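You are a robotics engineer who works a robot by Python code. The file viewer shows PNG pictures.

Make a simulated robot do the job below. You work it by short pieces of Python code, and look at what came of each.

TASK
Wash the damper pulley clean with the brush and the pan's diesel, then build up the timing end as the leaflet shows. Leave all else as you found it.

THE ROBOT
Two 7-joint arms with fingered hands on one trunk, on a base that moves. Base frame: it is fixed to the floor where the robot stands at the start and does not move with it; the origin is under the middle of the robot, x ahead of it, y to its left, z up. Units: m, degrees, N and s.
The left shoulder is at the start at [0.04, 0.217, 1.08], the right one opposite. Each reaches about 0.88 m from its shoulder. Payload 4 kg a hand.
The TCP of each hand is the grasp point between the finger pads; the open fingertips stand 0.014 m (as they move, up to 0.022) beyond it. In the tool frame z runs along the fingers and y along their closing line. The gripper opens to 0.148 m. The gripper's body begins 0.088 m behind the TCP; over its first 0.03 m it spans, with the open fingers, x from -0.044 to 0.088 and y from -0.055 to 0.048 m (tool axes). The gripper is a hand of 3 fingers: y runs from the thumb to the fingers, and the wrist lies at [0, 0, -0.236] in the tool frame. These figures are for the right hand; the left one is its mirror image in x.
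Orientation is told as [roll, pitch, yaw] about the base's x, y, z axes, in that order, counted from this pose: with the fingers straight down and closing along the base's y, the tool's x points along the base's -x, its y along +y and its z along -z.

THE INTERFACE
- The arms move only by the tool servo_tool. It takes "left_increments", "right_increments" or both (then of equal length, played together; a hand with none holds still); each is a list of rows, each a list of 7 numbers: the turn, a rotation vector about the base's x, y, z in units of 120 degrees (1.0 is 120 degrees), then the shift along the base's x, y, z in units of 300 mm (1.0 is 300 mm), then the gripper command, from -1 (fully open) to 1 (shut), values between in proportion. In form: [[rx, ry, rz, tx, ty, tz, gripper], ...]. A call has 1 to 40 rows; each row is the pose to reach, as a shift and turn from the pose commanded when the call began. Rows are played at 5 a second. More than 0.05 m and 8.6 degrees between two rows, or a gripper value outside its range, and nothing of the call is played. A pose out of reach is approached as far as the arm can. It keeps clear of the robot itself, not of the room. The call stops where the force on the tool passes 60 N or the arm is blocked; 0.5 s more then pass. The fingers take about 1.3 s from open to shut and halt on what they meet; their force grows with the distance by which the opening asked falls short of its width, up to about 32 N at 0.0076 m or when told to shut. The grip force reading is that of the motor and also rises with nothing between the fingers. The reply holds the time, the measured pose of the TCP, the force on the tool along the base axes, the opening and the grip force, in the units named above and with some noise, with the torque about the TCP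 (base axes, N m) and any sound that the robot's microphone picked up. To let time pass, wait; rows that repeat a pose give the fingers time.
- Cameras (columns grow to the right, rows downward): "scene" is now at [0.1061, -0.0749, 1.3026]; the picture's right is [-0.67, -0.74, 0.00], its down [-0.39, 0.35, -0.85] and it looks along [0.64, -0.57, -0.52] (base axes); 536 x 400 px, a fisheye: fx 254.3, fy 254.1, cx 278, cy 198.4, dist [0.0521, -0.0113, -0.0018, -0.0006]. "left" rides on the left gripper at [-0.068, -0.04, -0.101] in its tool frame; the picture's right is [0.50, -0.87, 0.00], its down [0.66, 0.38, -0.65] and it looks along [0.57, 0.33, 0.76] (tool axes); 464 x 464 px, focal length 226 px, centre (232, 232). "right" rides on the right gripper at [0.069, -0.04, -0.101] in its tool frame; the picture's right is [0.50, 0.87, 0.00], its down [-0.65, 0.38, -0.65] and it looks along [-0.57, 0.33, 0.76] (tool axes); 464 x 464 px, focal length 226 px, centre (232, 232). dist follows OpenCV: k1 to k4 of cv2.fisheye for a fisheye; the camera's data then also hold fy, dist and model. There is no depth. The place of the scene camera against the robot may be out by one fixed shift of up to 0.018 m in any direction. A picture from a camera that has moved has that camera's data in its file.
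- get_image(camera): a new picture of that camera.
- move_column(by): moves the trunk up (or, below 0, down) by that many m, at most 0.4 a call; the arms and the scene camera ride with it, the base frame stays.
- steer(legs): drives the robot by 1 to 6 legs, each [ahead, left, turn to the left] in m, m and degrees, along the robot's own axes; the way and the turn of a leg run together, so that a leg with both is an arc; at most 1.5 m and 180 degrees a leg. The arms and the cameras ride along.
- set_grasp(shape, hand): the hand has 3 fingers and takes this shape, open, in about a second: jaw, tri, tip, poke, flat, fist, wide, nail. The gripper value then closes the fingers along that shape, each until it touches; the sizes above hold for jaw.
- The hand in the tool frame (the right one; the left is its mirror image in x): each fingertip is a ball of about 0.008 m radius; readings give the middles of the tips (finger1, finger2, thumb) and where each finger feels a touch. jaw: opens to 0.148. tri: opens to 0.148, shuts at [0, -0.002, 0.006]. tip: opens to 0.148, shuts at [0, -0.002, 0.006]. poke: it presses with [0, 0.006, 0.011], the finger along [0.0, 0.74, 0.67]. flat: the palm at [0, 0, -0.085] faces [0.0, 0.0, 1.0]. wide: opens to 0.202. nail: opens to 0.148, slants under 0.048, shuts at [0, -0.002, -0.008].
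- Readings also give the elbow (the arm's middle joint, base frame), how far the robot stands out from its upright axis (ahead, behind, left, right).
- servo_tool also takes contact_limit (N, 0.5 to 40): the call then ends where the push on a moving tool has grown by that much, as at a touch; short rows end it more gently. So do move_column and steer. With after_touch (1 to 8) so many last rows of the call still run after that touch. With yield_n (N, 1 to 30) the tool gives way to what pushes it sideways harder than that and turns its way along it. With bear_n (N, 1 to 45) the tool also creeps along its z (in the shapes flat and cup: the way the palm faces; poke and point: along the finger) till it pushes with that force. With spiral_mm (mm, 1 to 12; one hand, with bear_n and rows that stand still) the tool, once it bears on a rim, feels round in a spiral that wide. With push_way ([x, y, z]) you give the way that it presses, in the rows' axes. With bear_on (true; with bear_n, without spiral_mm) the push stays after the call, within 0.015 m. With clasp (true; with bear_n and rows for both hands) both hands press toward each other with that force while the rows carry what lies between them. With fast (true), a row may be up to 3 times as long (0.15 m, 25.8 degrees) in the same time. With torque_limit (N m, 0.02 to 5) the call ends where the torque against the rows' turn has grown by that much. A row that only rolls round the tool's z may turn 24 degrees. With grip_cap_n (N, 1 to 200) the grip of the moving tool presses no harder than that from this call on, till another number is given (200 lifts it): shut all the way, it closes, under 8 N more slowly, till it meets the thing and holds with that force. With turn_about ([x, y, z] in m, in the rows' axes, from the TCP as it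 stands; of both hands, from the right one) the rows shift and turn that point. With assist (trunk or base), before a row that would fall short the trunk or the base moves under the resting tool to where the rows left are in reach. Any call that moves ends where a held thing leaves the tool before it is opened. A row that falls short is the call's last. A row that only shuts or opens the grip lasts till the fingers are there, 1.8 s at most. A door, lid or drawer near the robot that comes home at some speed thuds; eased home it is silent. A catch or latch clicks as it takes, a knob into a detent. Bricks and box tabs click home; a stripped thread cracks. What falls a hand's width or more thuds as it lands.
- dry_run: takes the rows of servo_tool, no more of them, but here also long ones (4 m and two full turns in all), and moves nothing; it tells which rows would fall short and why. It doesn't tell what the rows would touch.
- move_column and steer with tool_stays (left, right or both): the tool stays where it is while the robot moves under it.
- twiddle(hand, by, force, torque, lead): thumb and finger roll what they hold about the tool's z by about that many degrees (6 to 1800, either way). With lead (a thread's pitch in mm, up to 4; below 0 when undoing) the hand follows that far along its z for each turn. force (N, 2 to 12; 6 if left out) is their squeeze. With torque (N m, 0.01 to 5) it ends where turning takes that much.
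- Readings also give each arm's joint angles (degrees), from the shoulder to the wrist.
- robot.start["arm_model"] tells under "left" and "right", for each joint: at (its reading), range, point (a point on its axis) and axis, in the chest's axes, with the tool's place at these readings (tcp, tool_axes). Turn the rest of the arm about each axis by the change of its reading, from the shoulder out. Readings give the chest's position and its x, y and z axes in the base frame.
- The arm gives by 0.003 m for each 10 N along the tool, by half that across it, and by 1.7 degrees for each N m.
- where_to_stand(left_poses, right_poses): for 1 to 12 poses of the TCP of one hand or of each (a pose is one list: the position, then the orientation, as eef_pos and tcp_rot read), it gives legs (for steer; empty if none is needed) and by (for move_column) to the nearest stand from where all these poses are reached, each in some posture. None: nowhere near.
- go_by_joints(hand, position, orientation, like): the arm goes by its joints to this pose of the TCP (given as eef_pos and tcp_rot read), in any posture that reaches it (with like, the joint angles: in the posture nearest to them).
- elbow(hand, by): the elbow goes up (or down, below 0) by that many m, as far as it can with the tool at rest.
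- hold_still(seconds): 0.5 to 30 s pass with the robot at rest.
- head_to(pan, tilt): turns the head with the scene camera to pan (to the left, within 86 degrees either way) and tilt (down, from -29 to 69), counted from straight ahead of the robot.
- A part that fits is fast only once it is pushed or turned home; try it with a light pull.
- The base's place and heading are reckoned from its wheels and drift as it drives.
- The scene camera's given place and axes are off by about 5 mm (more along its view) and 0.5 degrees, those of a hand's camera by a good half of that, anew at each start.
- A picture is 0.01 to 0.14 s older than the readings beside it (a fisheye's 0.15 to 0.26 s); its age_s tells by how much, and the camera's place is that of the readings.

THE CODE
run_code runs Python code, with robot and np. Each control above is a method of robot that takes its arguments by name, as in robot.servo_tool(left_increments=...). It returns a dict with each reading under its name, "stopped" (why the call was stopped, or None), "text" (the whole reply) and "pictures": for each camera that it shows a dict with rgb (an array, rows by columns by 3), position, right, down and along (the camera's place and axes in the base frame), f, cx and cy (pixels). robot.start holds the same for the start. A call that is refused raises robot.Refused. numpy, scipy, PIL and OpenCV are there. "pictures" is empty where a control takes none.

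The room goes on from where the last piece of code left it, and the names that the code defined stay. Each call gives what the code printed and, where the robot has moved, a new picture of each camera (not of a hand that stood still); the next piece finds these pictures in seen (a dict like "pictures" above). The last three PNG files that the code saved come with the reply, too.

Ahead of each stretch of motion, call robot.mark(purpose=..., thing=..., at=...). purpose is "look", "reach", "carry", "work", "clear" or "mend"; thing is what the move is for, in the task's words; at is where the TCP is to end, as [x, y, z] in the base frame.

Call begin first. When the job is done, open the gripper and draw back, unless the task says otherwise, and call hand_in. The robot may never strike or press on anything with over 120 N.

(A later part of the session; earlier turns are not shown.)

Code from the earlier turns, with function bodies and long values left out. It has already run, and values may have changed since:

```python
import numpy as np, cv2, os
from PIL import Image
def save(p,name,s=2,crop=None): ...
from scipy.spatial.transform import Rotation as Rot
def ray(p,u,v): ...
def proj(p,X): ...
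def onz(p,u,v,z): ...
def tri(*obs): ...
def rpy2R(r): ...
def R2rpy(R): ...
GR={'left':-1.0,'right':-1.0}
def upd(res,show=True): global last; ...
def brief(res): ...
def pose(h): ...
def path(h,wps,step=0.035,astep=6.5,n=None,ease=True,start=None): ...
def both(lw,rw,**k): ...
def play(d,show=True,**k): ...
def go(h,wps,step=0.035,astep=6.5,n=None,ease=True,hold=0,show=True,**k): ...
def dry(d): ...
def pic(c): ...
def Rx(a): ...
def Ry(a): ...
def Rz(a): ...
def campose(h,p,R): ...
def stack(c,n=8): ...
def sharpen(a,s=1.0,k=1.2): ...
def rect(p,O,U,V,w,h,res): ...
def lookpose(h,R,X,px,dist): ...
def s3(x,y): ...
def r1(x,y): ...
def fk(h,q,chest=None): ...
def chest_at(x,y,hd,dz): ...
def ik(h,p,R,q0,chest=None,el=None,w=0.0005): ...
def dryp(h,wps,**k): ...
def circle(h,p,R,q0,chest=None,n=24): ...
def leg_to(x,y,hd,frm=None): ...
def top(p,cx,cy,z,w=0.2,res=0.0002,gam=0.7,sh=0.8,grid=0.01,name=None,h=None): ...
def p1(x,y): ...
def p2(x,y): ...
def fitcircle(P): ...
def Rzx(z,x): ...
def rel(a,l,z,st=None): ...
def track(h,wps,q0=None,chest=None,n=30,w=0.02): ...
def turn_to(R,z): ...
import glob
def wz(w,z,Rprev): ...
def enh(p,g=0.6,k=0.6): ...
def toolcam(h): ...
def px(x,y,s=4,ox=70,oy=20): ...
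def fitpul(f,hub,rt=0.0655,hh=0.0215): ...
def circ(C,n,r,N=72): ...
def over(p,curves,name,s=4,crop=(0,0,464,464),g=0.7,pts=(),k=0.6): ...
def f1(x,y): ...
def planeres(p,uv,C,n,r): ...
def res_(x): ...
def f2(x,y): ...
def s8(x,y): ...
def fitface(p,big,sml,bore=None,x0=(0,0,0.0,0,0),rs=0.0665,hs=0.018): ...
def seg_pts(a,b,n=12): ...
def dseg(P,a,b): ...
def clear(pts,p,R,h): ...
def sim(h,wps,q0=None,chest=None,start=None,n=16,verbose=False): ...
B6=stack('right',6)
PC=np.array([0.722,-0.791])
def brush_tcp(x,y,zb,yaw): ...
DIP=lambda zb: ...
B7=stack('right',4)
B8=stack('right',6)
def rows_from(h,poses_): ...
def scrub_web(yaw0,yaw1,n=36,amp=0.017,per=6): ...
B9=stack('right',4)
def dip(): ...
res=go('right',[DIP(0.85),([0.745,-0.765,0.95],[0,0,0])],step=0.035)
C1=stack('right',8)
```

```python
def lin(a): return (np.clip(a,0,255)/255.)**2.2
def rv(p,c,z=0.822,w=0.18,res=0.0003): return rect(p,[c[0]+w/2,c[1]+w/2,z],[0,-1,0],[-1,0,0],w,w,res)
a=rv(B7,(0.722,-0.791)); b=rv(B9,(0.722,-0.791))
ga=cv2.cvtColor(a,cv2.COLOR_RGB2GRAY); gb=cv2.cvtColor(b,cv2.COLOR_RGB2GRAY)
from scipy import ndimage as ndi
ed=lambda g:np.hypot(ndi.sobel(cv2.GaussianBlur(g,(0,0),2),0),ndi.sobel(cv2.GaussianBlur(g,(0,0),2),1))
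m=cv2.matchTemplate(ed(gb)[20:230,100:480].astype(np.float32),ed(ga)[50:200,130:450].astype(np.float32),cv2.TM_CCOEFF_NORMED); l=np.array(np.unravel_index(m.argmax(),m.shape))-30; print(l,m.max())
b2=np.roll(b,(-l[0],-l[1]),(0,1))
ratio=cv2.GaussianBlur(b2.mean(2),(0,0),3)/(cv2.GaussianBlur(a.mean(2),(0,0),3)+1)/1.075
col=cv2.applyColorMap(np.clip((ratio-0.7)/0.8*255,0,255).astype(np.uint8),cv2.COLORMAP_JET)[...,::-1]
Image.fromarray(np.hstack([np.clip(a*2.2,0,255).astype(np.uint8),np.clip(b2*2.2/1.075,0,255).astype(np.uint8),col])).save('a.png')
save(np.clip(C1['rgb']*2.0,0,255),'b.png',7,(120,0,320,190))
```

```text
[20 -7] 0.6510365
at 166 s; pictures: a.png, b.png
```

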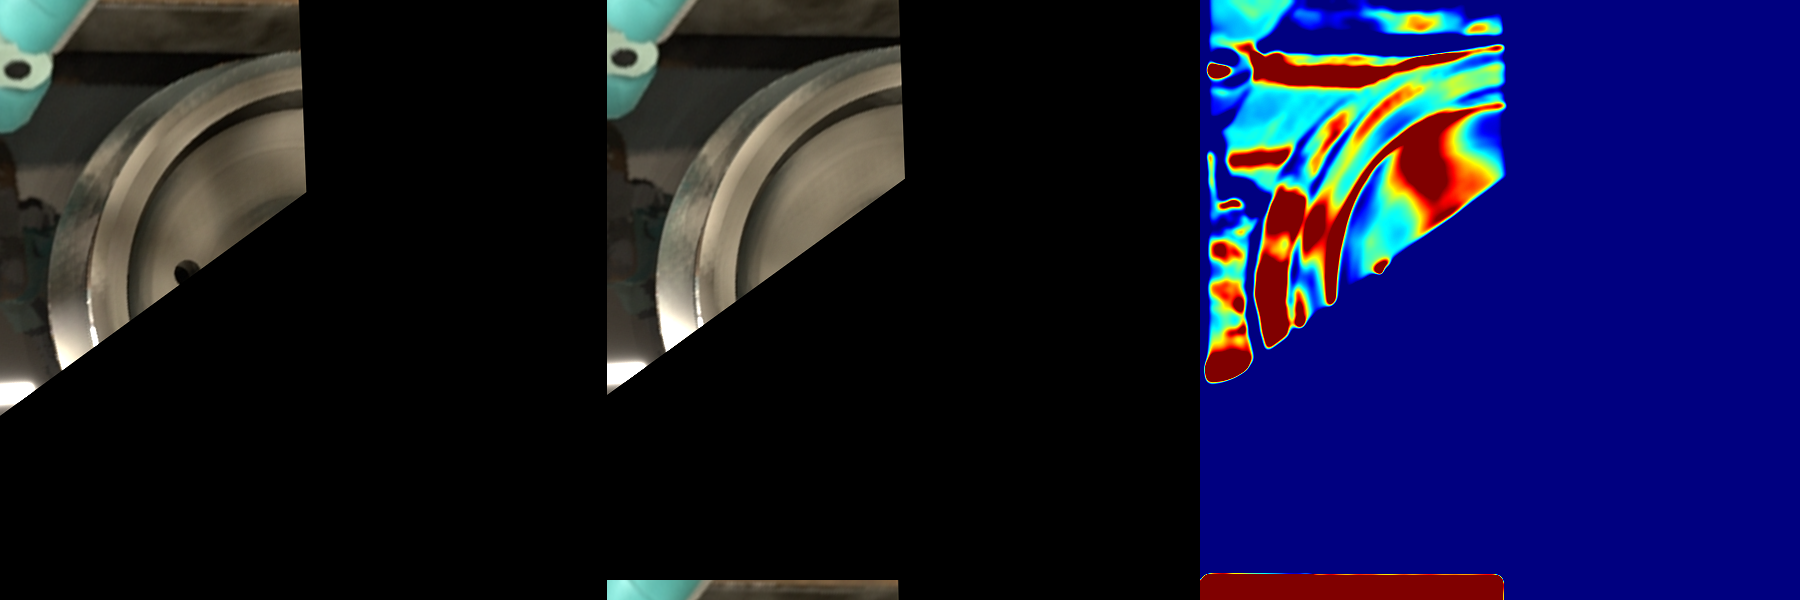

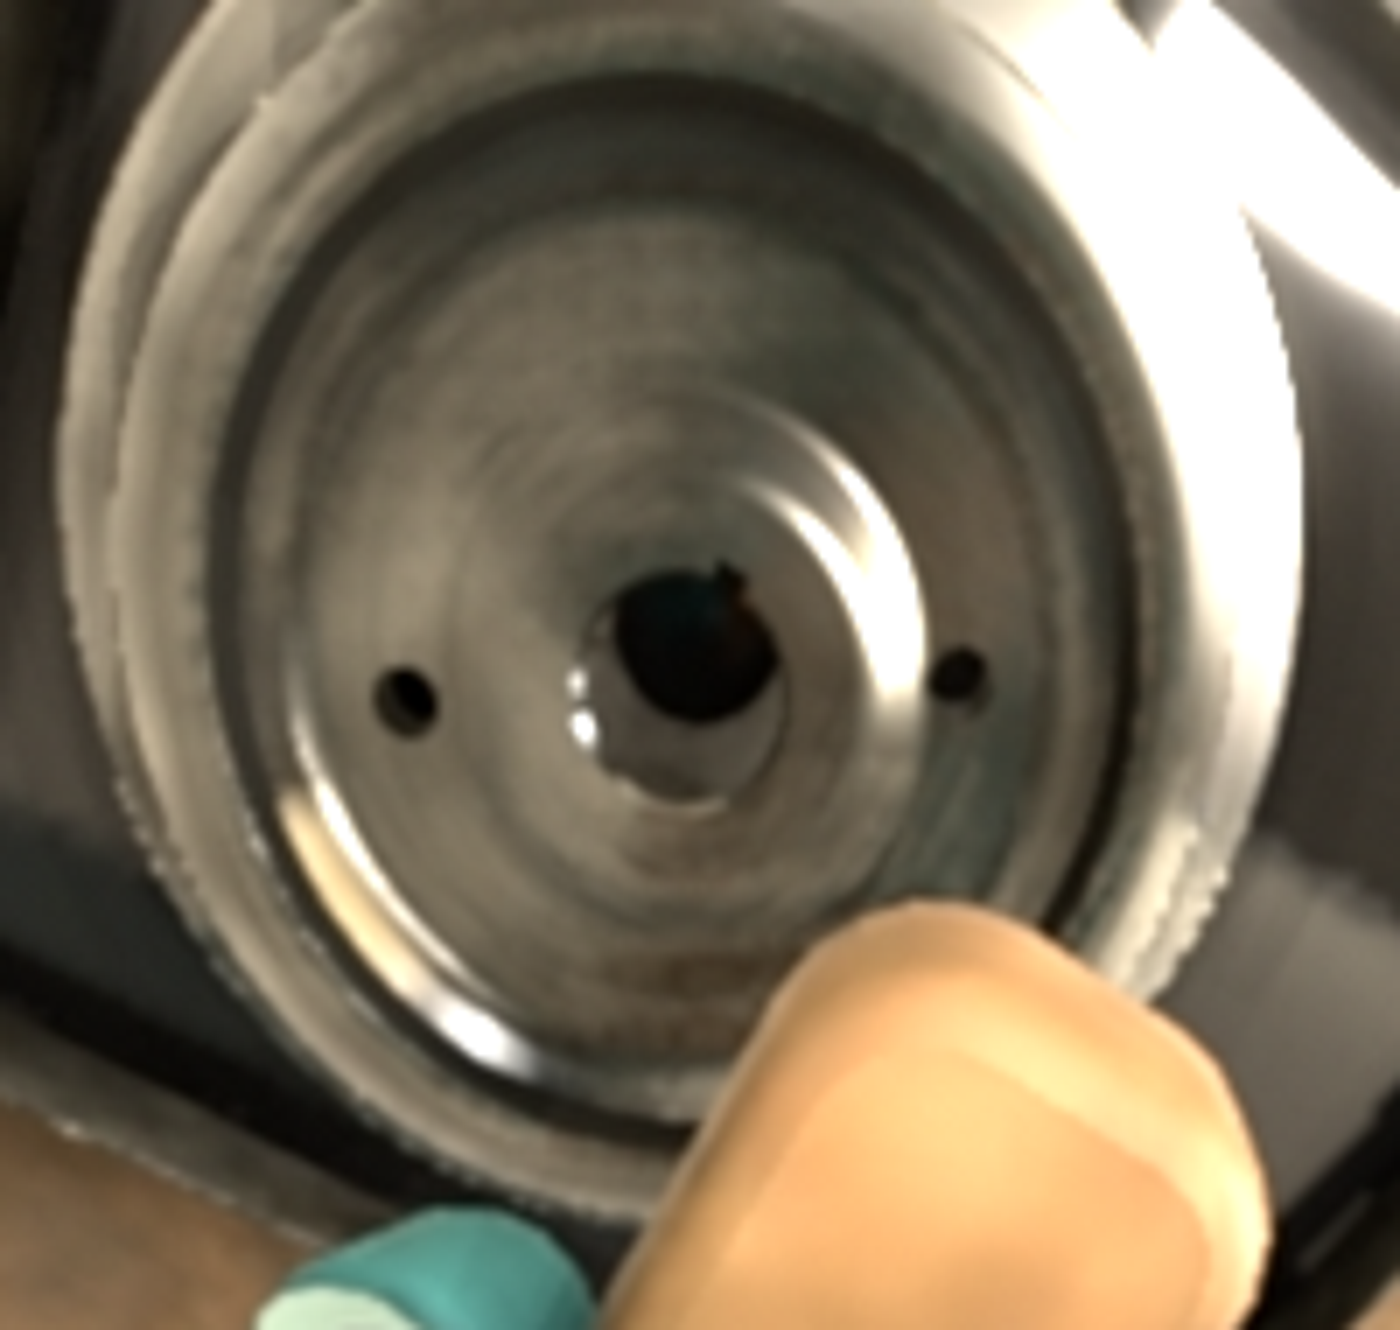

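```python
fs=sorted(glob.glob('pics/*_scene.png')); print(fs[-8:])
import json
for f in fs[-8:]: print(f,json.load(open(f.replace('.png','.json'))).get('position'))
ims=[np.array(Image.open(f).convert('RGB')) for f in fs[-6:]]
tiles=[cv2.resize(((i[228:298,325:405]/255)**0.6*255).astype(np.uint8),None,fx=7,fy=7,interpolation=cv2.INTER_CUBIC) for i in ims]
Image.fromarray(np.vstack([np.hstack(tiles[:3]),np.hstack(tiles[3:])])).save('a.png')
```

```text
['pics/249_scene.png', 'pics/255_scene.png', 'pics/263_scene.png', 'pics/271_scene.png', 'pics/280_scene.png', 'pics/282_scene.png', 'pics/289_scene.png', 'pics/300_scene.png']
pics/249_scene.png [0.2045, -0.4418, 1.5355]
pics/255_scene.png [0.2046, -0.4419, 1.5355]
pics/263_scene.png [0.205, -0.4433, 1.5398]
pics/271_scene.png [0.2055, -0.4434, 1.4882]
pics/280_scene.png [0.2054, -0.4441, 1.4894]
pics/282_scene.png [0.2041, -0.4434, 1.4896]
pics/289_scene.png [0.2052, -0.4432, 1.4895]
pics/300_scene.png [0.2048, -0.4441, 1.4888]
at 166 s; pictures: a.png
```

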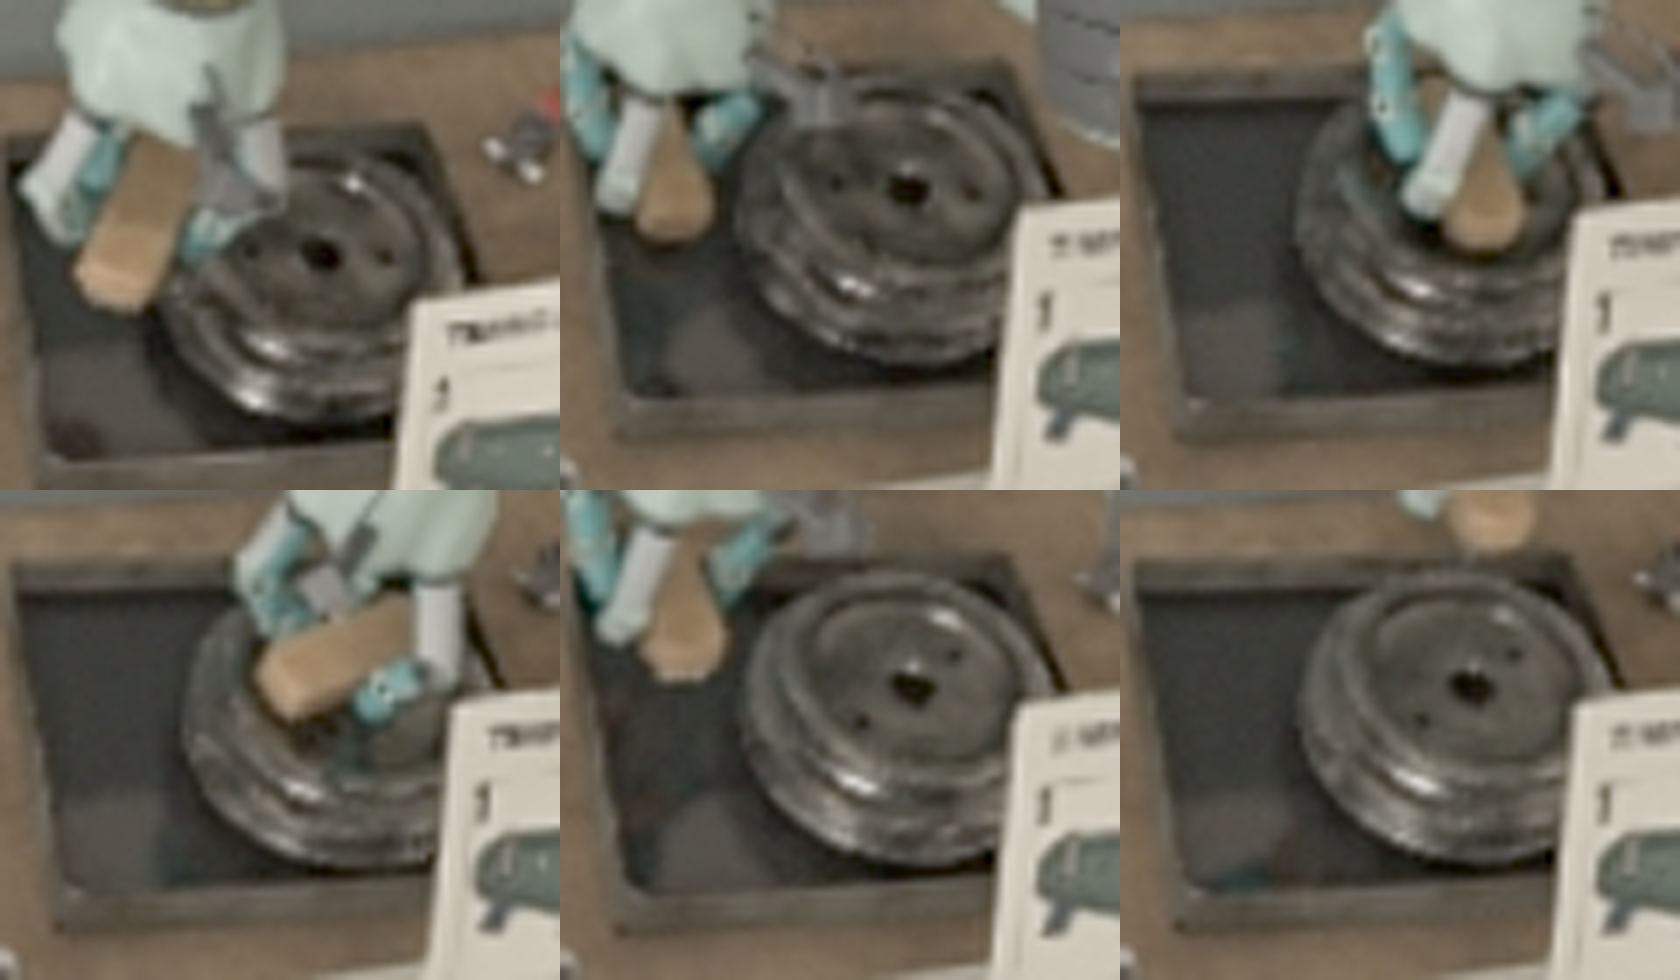

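```python
def metric(S,C,pc):
    def samp(p,r0,r1,z,a0=0,a1=360):
        rr,aa=np.meshgrid(np.linspace(r0,r1,6),np.radians(np.linspace(a0,a1,60)))
        X=np.stack([pc[0]+rr*np.cos(aa),pc[1]+rr*np.sin(aa),0*rr+z],-1); m=proj(p,X).astype(np.float32)
        return cv2.remap(np.asarray(p['rgb'],np.float32),m[...,0],m[...,1],cv2.INTER_LINEAR).mean(2)
    ref=S['rgb'][270:340,230:300].mean()
    refc=C['rgb'][20:70,20:90].mean()
    print('head: face %.3f side %.3f | hand: web %.3f ring %.3f'%(S['rgb'][246:263,362:384].mean()/ref,S['rgb'][262:278,355:366].mean()/ref,np.median(samp(C,0.032,0.044,0.82,150,380))/refc,np.median(samp(C,0.057,0.063,0.831,230,370))/refc))
SC1=stack('scene',8); PC=np.array([0.7205,-0.7965]); metric(SC1,C1,PC)
robot.mark(purpose="work", thing="damper pulley", at=list(map(float,brush_tcp(*PC,0.82,0)[0])))
def touch(x,y,yaw,z0=0.842):
    go('right',[brush_tcp(x,y,z0,yaw)],step=0.035,show=False)
    r_=go('right',[brush_tcp(x,y,0.812,yaw)],step=0.01,ease=False,contact_limit=3,show=False); print('touch',r_['right_eef_pos'],r_['right_ft_force'])
touch(PC[0],PC[1],10,0.838)
res=play({'right_increments':scrub_web(10,-60,n=36,amp=0.019)},bear_n=6,show=False); print(res['right_eef_pos'],res['right_ft_force'],res['stopped'])
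go('right',[brush_tcp(PC[0],PC[1],0.842,-50)],step=0.02,show=False)
touch(PC[0]+0.045,PC[1],-20,0.842)
z0=pose('right')[0][2]-0.028
P=[]
for i in range(1,41):
    a=np.radians(360*i/20*(1 if i<=20 else -1)); rr=0.047+0.006*(-1)**i*(i<40)
    P.append(brush_tcp(PC[0]+rr*np.cos(a),PC[1]+rr*np.sin(a),z0,-20))
res=play({'right_increments':rows_from('right',P)},bear_n=4)
print(res['right_fingertips'])
```

```text
head: face 0.502 side 0.690 | hand: web 0.947 ring 1.138
touch [0.7184, -0.7883, 0.8453] [-1.2, 0.5, 0.4]
[0.7288, -0.7907, 0.8369] [-0.3, -0.7, 1.2] None
touch [0.7684, -0.79, 0.8424] [0.0, -0.1, 2.1]
t 190.5 stopped: None
  left [0.1392, 0.0065, 1.1831] [0.0, -0.2, 24.8] F [0.2, 0.4, 0.9] T [-0.01, 0.01, -0.02] w 0.1192 gf 0.1 q [155.4, 88.7, -120.7, 137.5, -120.3, 145.2, -93.6] el [-0.0998, 0.1026, 1.3035]
  right [0.7715, -0.7834, 0.8348] [0.0, 0.3, -19.9] F [-4.9, 4.7, -0.6] T [0.06, 0.01, 0.0] w 0.0346 gf 13.5 q [56.2, 54.5, -66.5, 43.8, 105.7, -86.9, -33.8] el [0.505, -0.8074, 1.1568]
  | right_touch: [[0.0051, 0.0069, 0.0047], [-0.0162, 0.0023, 0.0033], [-0.0004, -0.0231, 0.0052]]
  | right joints allow a turn about the tool's z of: [210.0, -140.0]
  | robot x, y, heading: [0.0777, -0.4514, 24.4]
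  | chest position: [0.0818, -0.4502, 1.2775]
  | stops so far: 1
[[0.0051, 0.0134, -0.0011], [-0.0168, 0.0065, 0.003], [0.0002, -0.0273, 0.0057]]
at 191 s; pictures: scene, right
```

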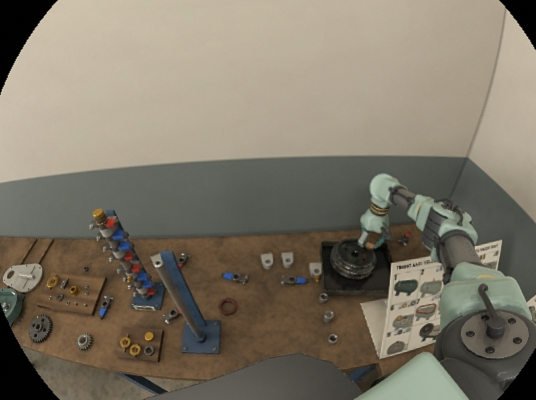

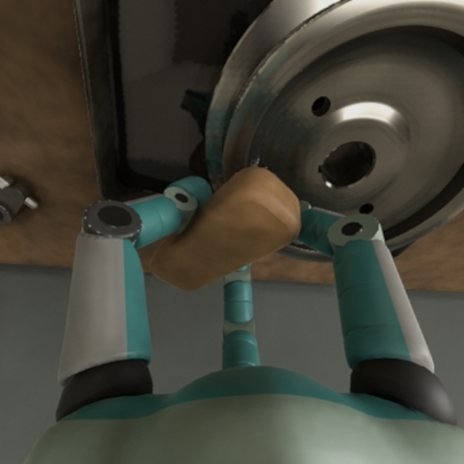

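```python
SC2=stack('scene',8); C2=stack('right',6)
Image.fromarray(np.vstack([cv2.resize(enh(p,0.6).astype(np.uint8)[215:310,280:430],None,fx=8,fy=8,interpolation=cv2.INTER_CUBIC) for p in (SC1,SC2)])).save('a.png')
save(enh(C2,0.55),'b.png',3,(0,0,464,340))
```

```text
at 191 s; pictures: a.png, b.png
```

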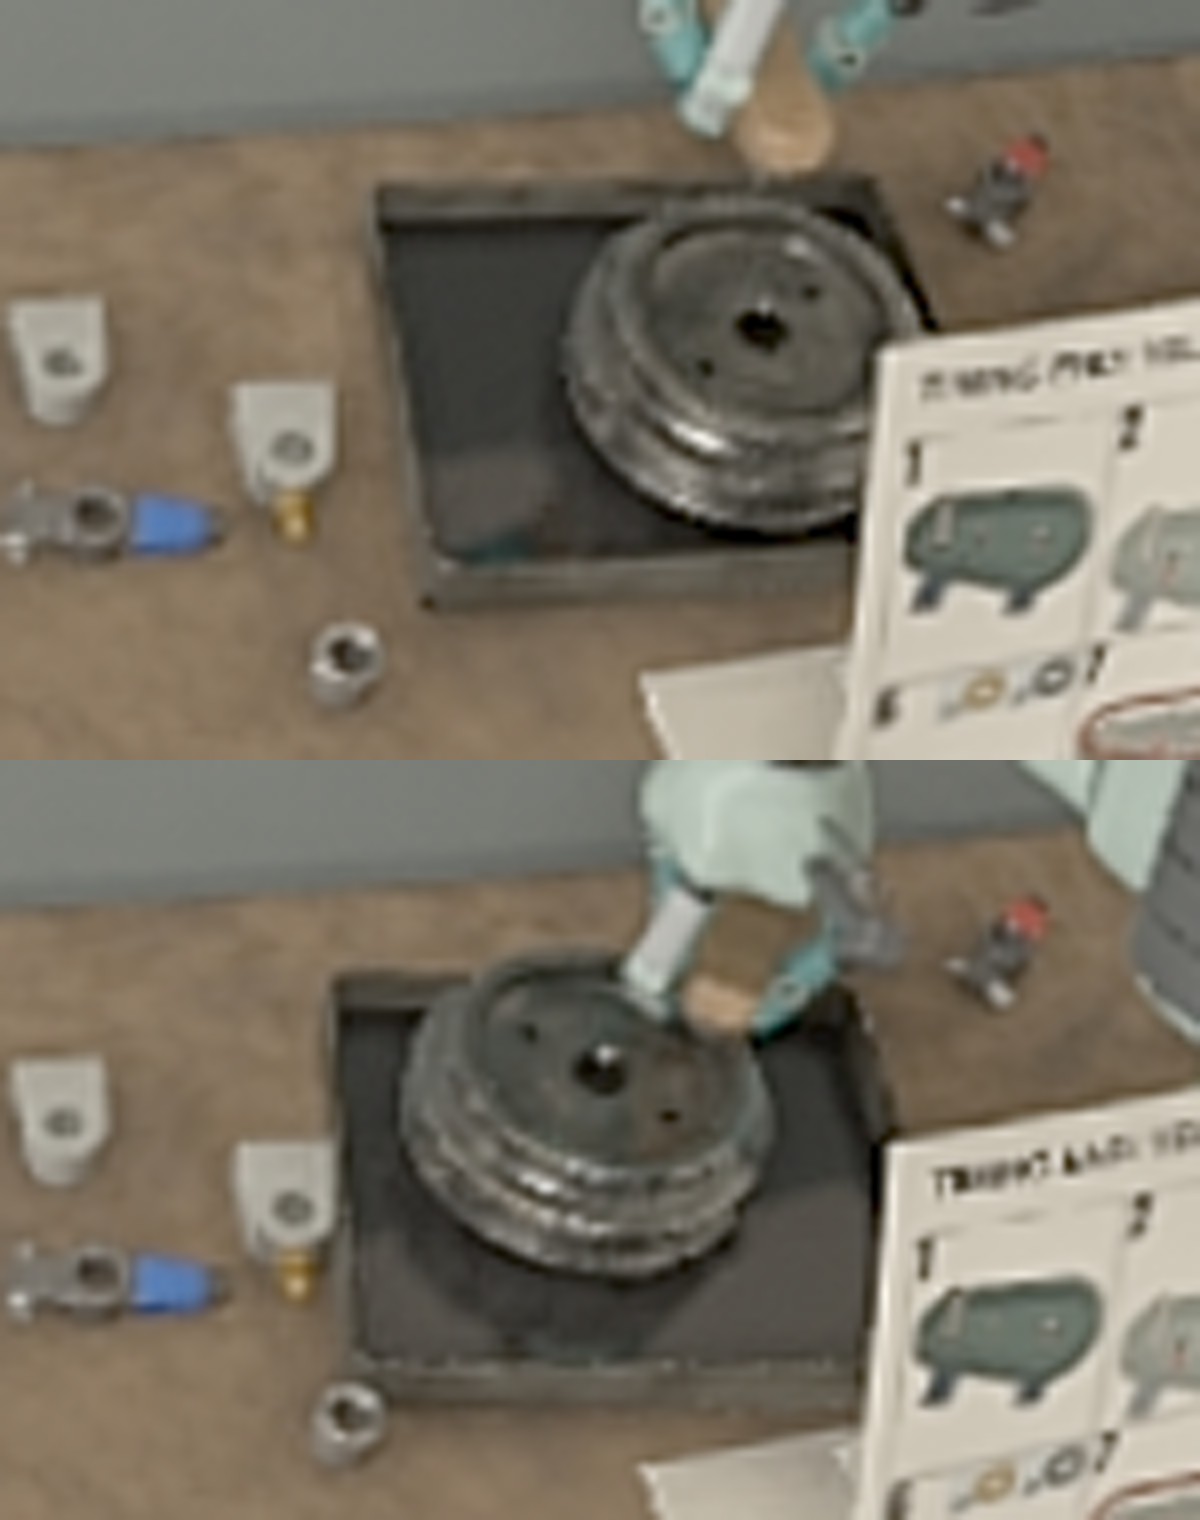

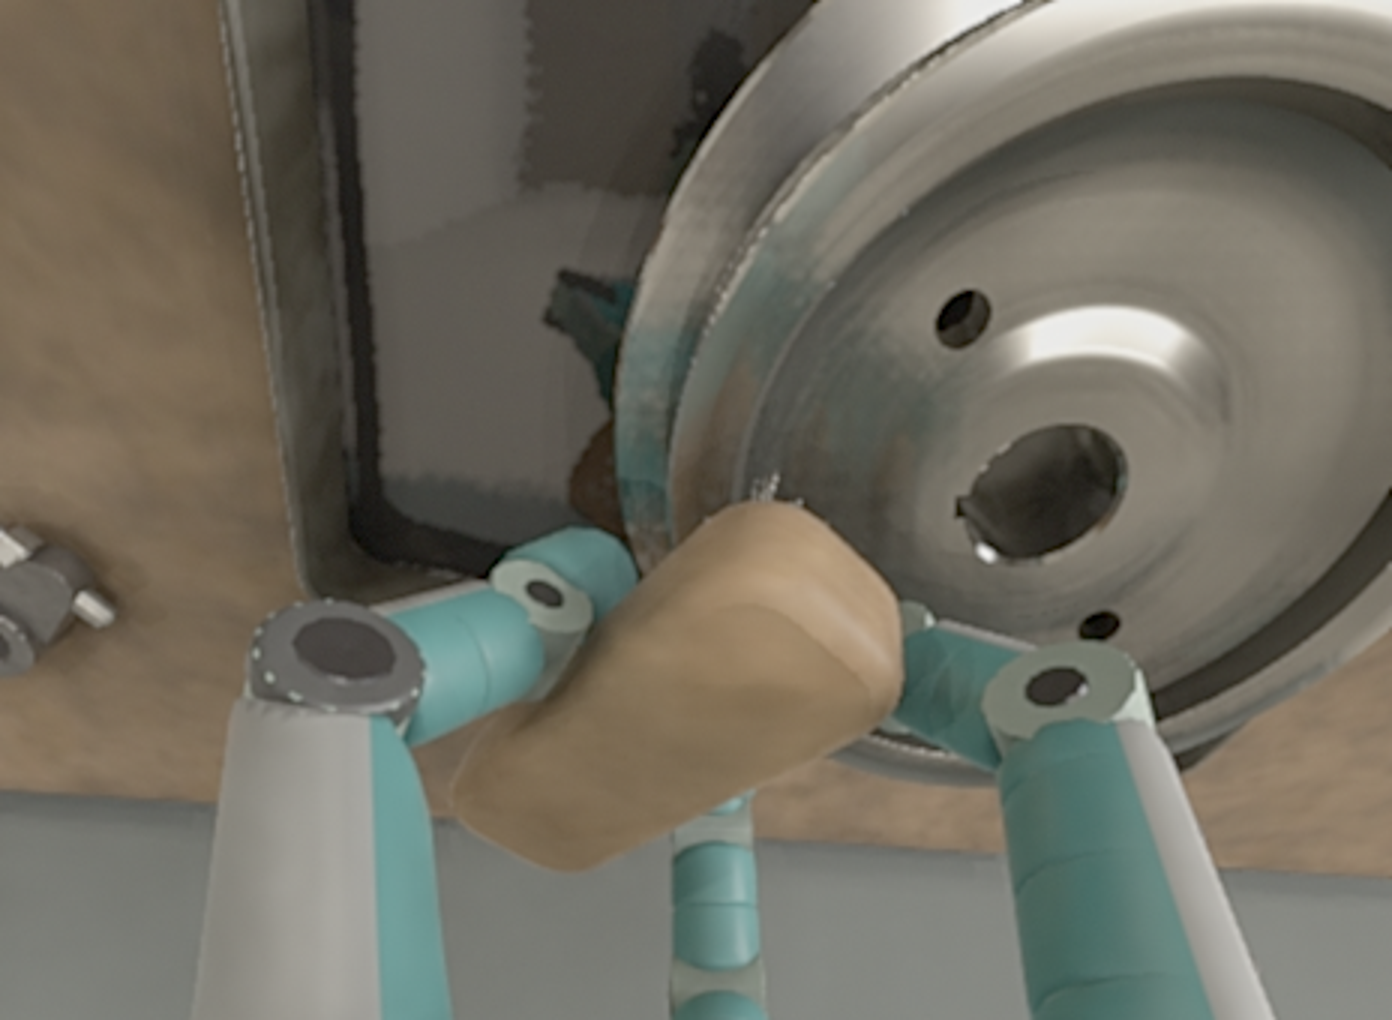

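```python
robot.mark(purpose="mend", thing="damper pulley", at=[0.765,-0.76,0.95])
p,R=pose('right')
res=go('right',[(p+[0.002,-0.002,0.04],None)],step=0.007,ease=False)
print(res['right_fingertips'])
res=go('right',[([0.765,-0.73,0.95],[0,0,0])],step=0.03)
SC3=stack('scene',8); C3=stack('right',8)
top(C3,0.72,-0.75,0.80,w=0.32,h=0.26,res=0.00025,gam=0.6,name='a.png')
save(enh(SC3,0.6),'b.png',8,(280,205,430,310))
```

```text
t 192.4 stopped: None
  left [0.1401, 0.0042, 1.1832] [0.1, -0.2, 24.8] F [-0.7, -0.7, 0.5] T [0.02, -0.02, -0.03] w 0.1192 gf 0.0 q [155.4, 88.7, -120.7, 137.6, -120.4, 145.2, -93.7] el [-0.0998, 0.1026, 1.3035]
  right [0.7741, -0.7882, 0.8756] [-0.2, 0.0, -20.1] F [0.2, 0.7, -0.6] T [0.01, 0.02, -0.02] w 0.0336 gf 14.1 q [59.0, 58.2, -66.2, 49.8, 107.3, -92.4, -28.7] el [0.4997, -0.8223, 1.1807]
  | right_touch: [[0.0035, 0.0062, -0.0016], [-0.0167, 0.0006, 0.0033], [-0.002, -0.024, 0.0033]]
  | right joints allow a turn about the tool's z of: [200.0, -140.0]
  | robot x, y, heading: [0.0777, -0.4514, 24.4]
  | chest position: [0.0837, -0.4503, 1.2789]
  | stops so far: 1
[[0.0014, 0.0128, -0.0025], [-0.0186, 0.0067, 0.0026], [-0.0002, -0.0275, 0.0064]]
t 194.2 stopped: None
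  left [0.1401, 0.0043, 1.1832] [0.1, -0.2, 24.8] F [-0.4, 0.2, -0.9] T [-0.02, 0.03, 0.01] w 0.1192 gf 0.0 q [155.4, 88.7, -120.7, 137.6, -120.4, 145.3, -93.7] el [-0.0998, 0.1026, 1.3035]
  right [0.7658, -0.7293, 0.9503] [0.1, 0.0, -0.2] F [0.5, 0.5, -1.1] T [-0.01, 0.0, 0.0] w 0.0341 gf 13.8 q [65.5, 60.8, -66.1, 66.2, 111.9, -105.5, -29.1] el [0.5005, -0.8329, 1.2063]
  | right_touch: [[0.0033, 0.0056, -0.003], [-0.0178, -0.0006, 0.0037], [-0.0006, -0.0252, 0.0048]]
  | right joints allow a turn about the tool's z of: [210.0, -140.0]
  | robot x, y, heading: [0.0777, -0.4514, 24.4]
  | chest position: [0.0838, -0.4503, 1.2789]
  | stops so far: 1
at 194 s; pictures: scene, right, a.png, b.png
```

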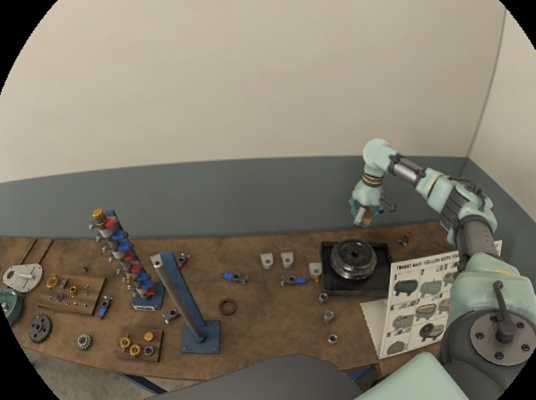

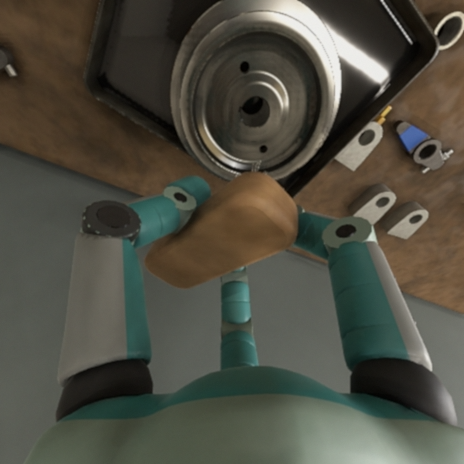

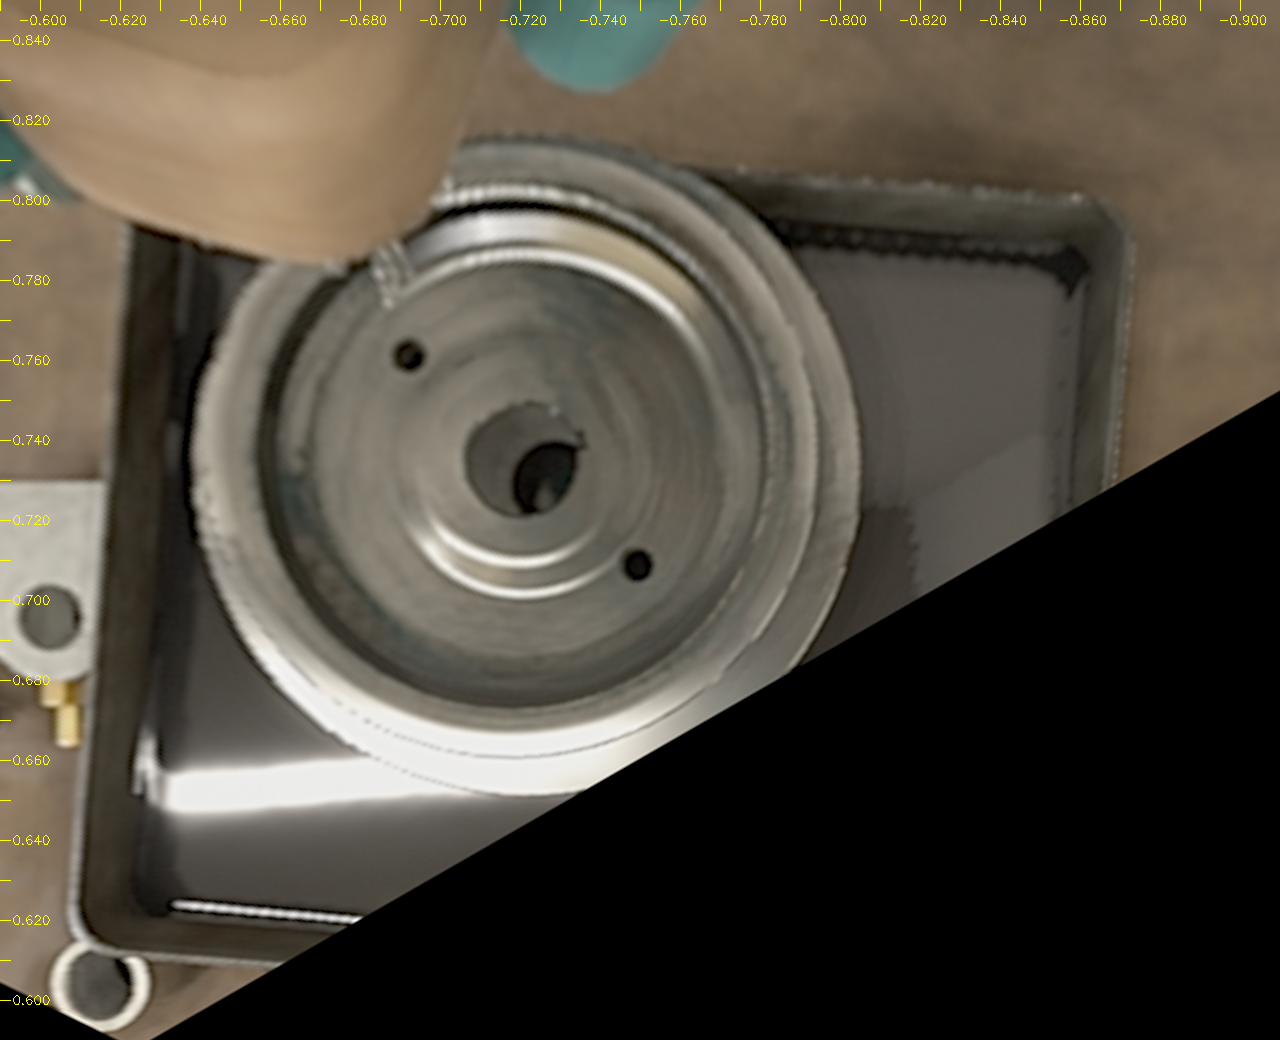

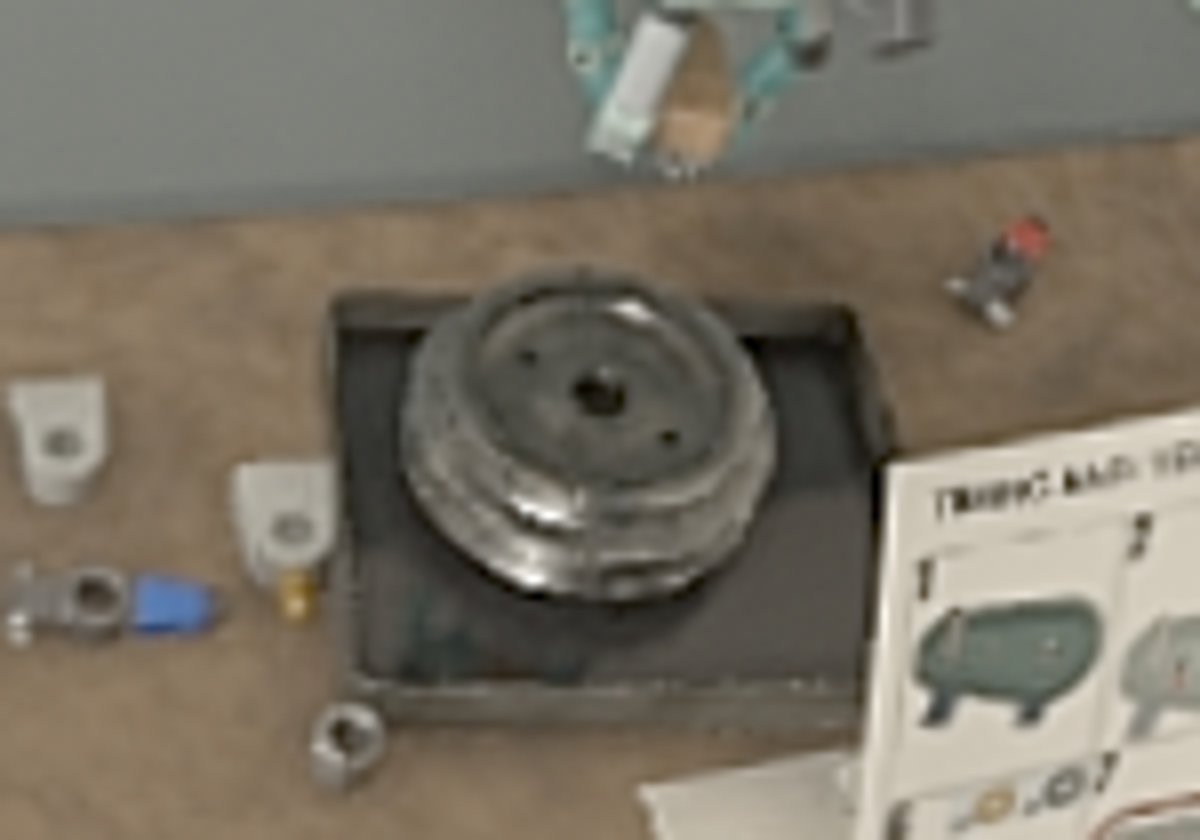

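```python
def samp(p,pc,r0,r1,z,a0=0,a1=360):
    rr,aa=np.meshgrid(np.linspace(r0,r1,8),np.radians(np.linspace(a0,a1,90)))
    X=np.stack([pc[0]+rr*np.cos(aa),pc[1]+rr*np.sin(aa),0*rr+z],-1); m=proj(p,X).astype(np.float32)
    return cv2.remap(np.asarray(p['rgb'],np.float32),m[...,0],m[...,1],cv2.INTER_LINEAR)
def met(C,pc):
    a=C['rgb']; wall=a[300:340,160:215].mean(); palm=a[385:410,170:300].mean()
    w=samp(C,pc,0.03,0.043,0.82,170,380).mean(2)
    print('wall %.1f palm %.1f web p10/50/90'%(wall,palm),np.percentile(w,[10,50,90]).round(1),'web/wall %.3f'%(np.median(w)/wall))
met(C1,(0.7205,-0.7965)); met(C3,(0.729,-0.726))
def meth(S,box):
    x0,y0,x1,y1=box; a=S['rgb']; print('head',(a[y0:y1,x0:x1].mean()/a[270:340,230:300].mean()).round(3))
fs=sorted(glob.glob('pics/*_scene.png'))
S_before=dict(SC1); S_before['rgb']=np.array(Image.open('pics/271_scene.png').convert('RGB')).astype(float)
meth(S_before,(364,252,386,266)); meth(SC1,(364,249,386,263)); meth(SC3,(344,247,366,261))
Image.fromarray(np.hstack([cv2.resize(np.clip(c['rgb']*160/c['rgb'][300:340,160:215].mean(),0,255).astype(np.uint8)[0:200,x:x+200],None,fx=4,fy=4,interpolation=cv2.INTER_CUBIC) for c,x in ((C1,120),(C3,155))])).save('a.png')
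```

```text
wall 82.6 palm 60.1 web p10/50/90 [32.3 48.6 59.6] web/wall 0.589
wall 81.0 palm 58.1 web p10/50/90 [35.  44.4 63.6] web/wall 0.549
head 0.399
head 0.499
head 0.507
at 194 s; pictures: a.png
```

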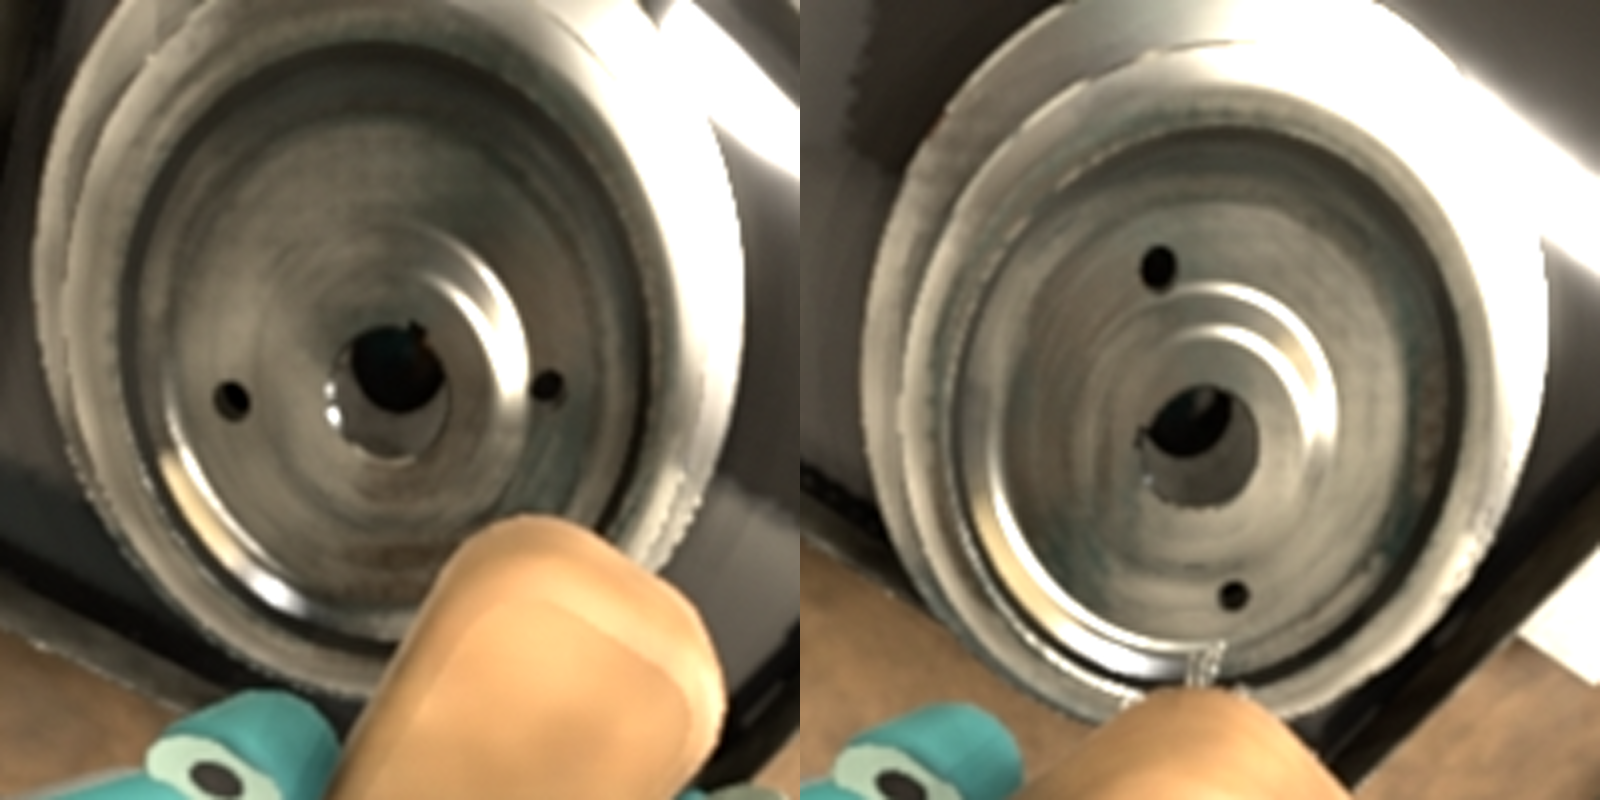

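```python
def stretch(p,crop,s,ref):
    a=np.asarray(p['rgb'],np.float32)[crop[1]:crop[3],crop[0]:crop[2]]; a=a/ref
    g=cv2.GaussianBlur(a.mean(2),(0,0),1)
    col=cv2.applyColorMap(np.clip((g-0.3)/0.8*255,0,255).astype(np.uint8),cv2.COLORMAP_TURBO)[...,::-1]
    return cv2.resize(col,None,fx=s,fy=s,interpolation=cv2.INTER_CUBIC)
refw=lambda p:p['rgb'][330:360,160:220].mean()
t=[stretch(p,(0,0,260,160),3,refw(p)) for p in (B7,B9)]
t2=[stretch(B8,(0,0,260,160),3,refw(B8)),stretch(C2,(204,0,464,160),3,refw(C2))]
t3=[stretch(B6,(0,70,260,230),3,refw(B6)),stretch(C2,(204,110,464,270),3,refw(C2))]
Image.fromarray(np.vstack([np.hstack(t),np.hstack(t2),np.hstack(t3)])).save('a.png')
```

```text
at 194 s; pictures: a.png
```

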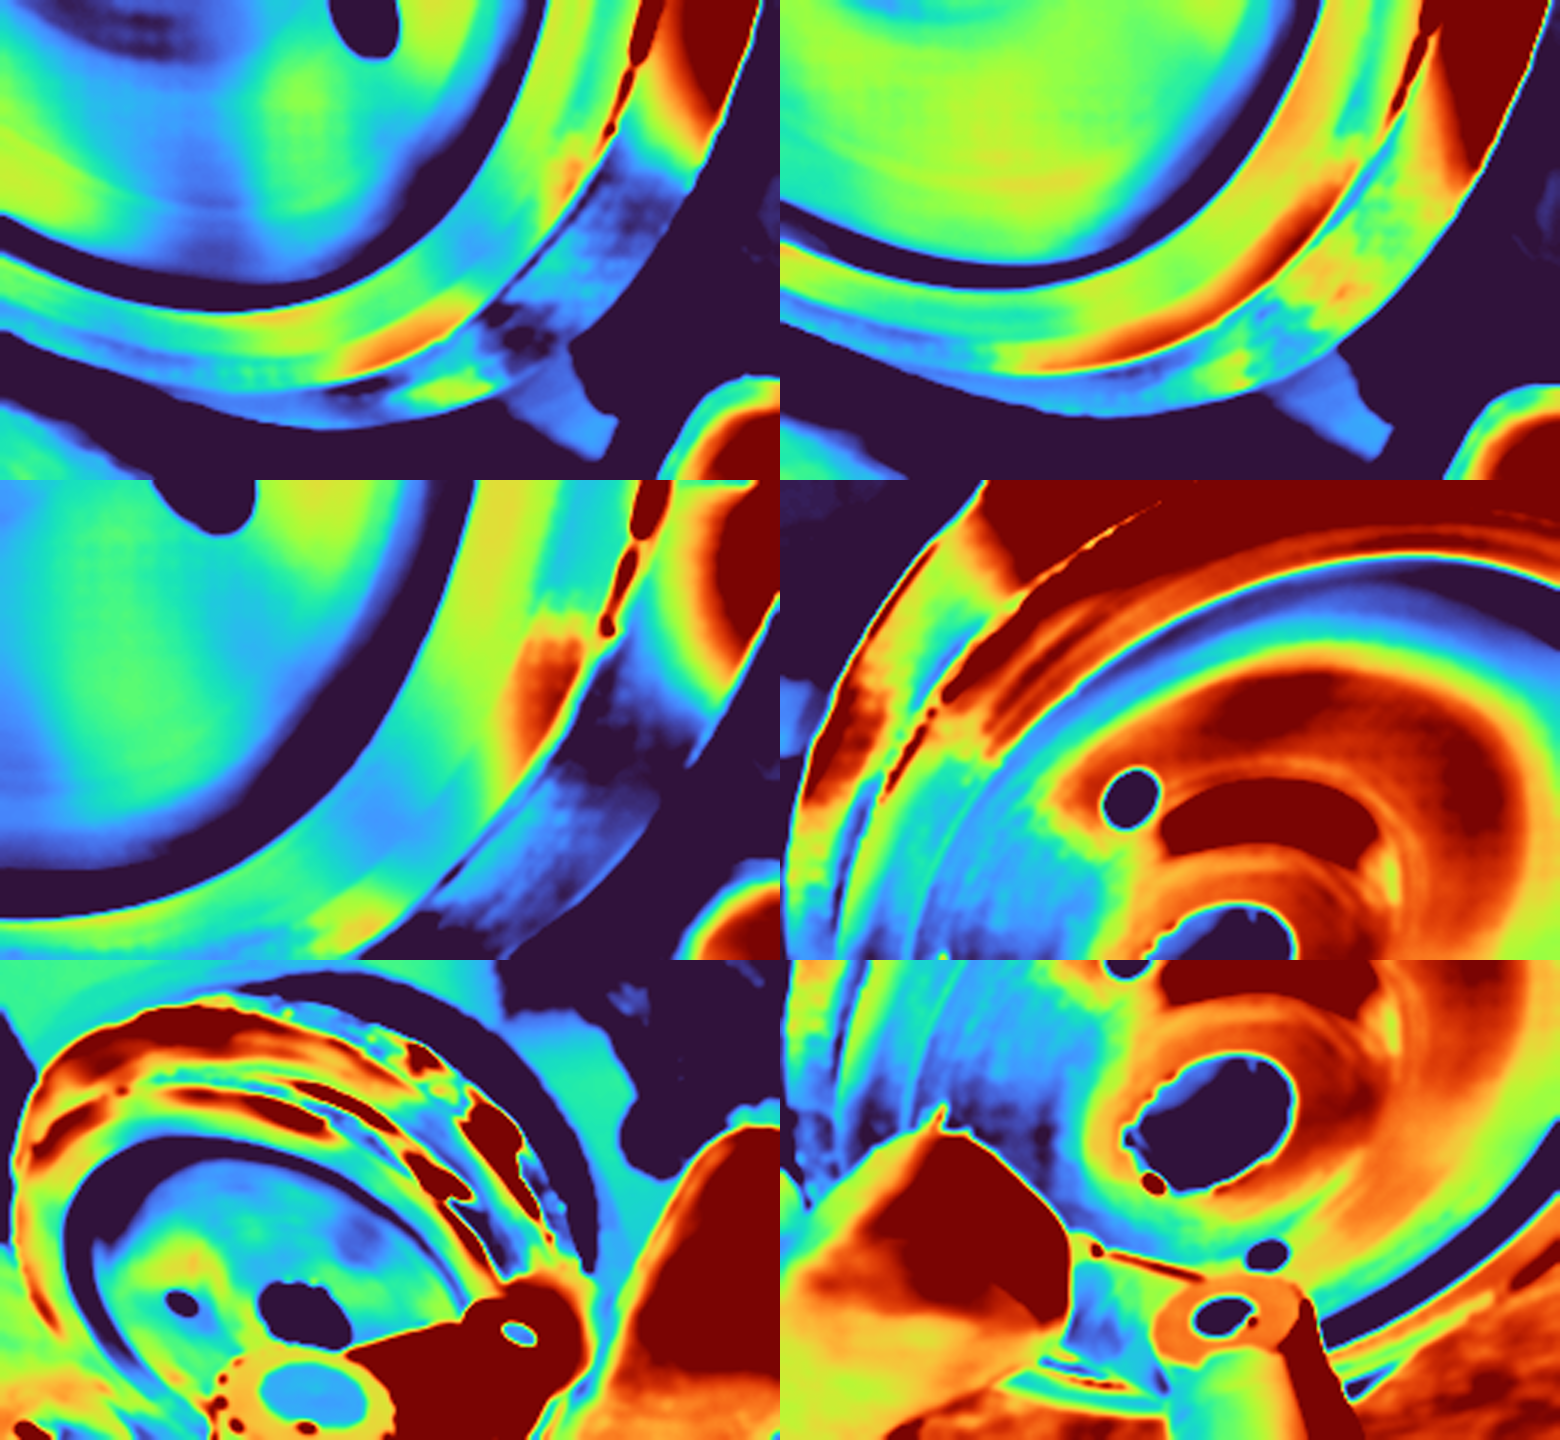

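```python
PC=np.array([0.729,-0.726])
robot.mark(purpose="look", thing="damper pulley", at=[0.785,-0.605,0.842])
W=[([0.785,-0.61,0.90],[0,0,6]),([0.785,-0.605,0.842],None)]
sim('right',W); t=dryp('right',W)
if t.startswith('every'):
    res=go('right',W,step=0.03)
    D1=stack('right',6)
    t=[stretch(p,(0,0,260,160),3,refw(p)) for p in (B7,B9,D1)]
    Image.fromarray(np.vstack([np.hstack(t[:2]),np.hstack([t[2],cv2.resize(enh(D1).astype(np.uint8)[:160,:260],None,fx=3,fy=3)])])).save('a.png')
    for p in (B7,B9,D1): a=p['rgb']; print(a[20:65,20:100].mean((0,1))/refw(p),refw(p),a[385:410,170:300].mean())
```

```text
right end q [ 61.  39. -68.  47.  99. -93. -39.] el [ 0.536 -0.712  1.147] short 0.0 {'leaflet': 0.053, 'post': 0.382, 'pattern': 0.545}
every row is in reach
t 197.6 stopped: None
  left [0.1394, 0.006, 1.1826] [0.1, -0.2, 24.8] F [0.0, 0.8, 0.2] T [0.02, 0.0, 0.02] w 0.1192 gf 0.0 q [155.5, 88.8, -120.6, 137.6, -120.4, 145.4, -93.7] el [-0.0998, 0.1026, 1.3035]
  right [0.7837, -0.6069, 0.8435] [0.2, 0.0, 6.0] F [0.4, 0.2, -0.9] T [0.0, 0.02, 0.01] w 0.0341 gf 14.2 q [60.5, 40.9, -66.3, 50.4, 99.2, -93.8, -36.8] el [0.5311, -0.7222, 1.1457]
  | right_touch: [[0.0037, 0.0056, -0.0014], [-0.0174, 0.0007, 0.0033], [-0.0005, -0.0249, 0.0041]]
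  | right joints allow a turn about the tool's z of: [210.0, -130.0]
  | robot x, y, heading: [0.0777, -0.4514, 24.4]
  | chest position: [0.0834, -0.4492, 1.2784]
  | stops so far: 1
[0.5891 0.5316 0.4252] 79.93741 48.235615
[0.7907 0.7206 0.591 ] 85.04931 51.437744
[0.7328 0.6766 0.5577] 84.9887 50.69433
at 198 s; pictures: scene, right, a.png
```

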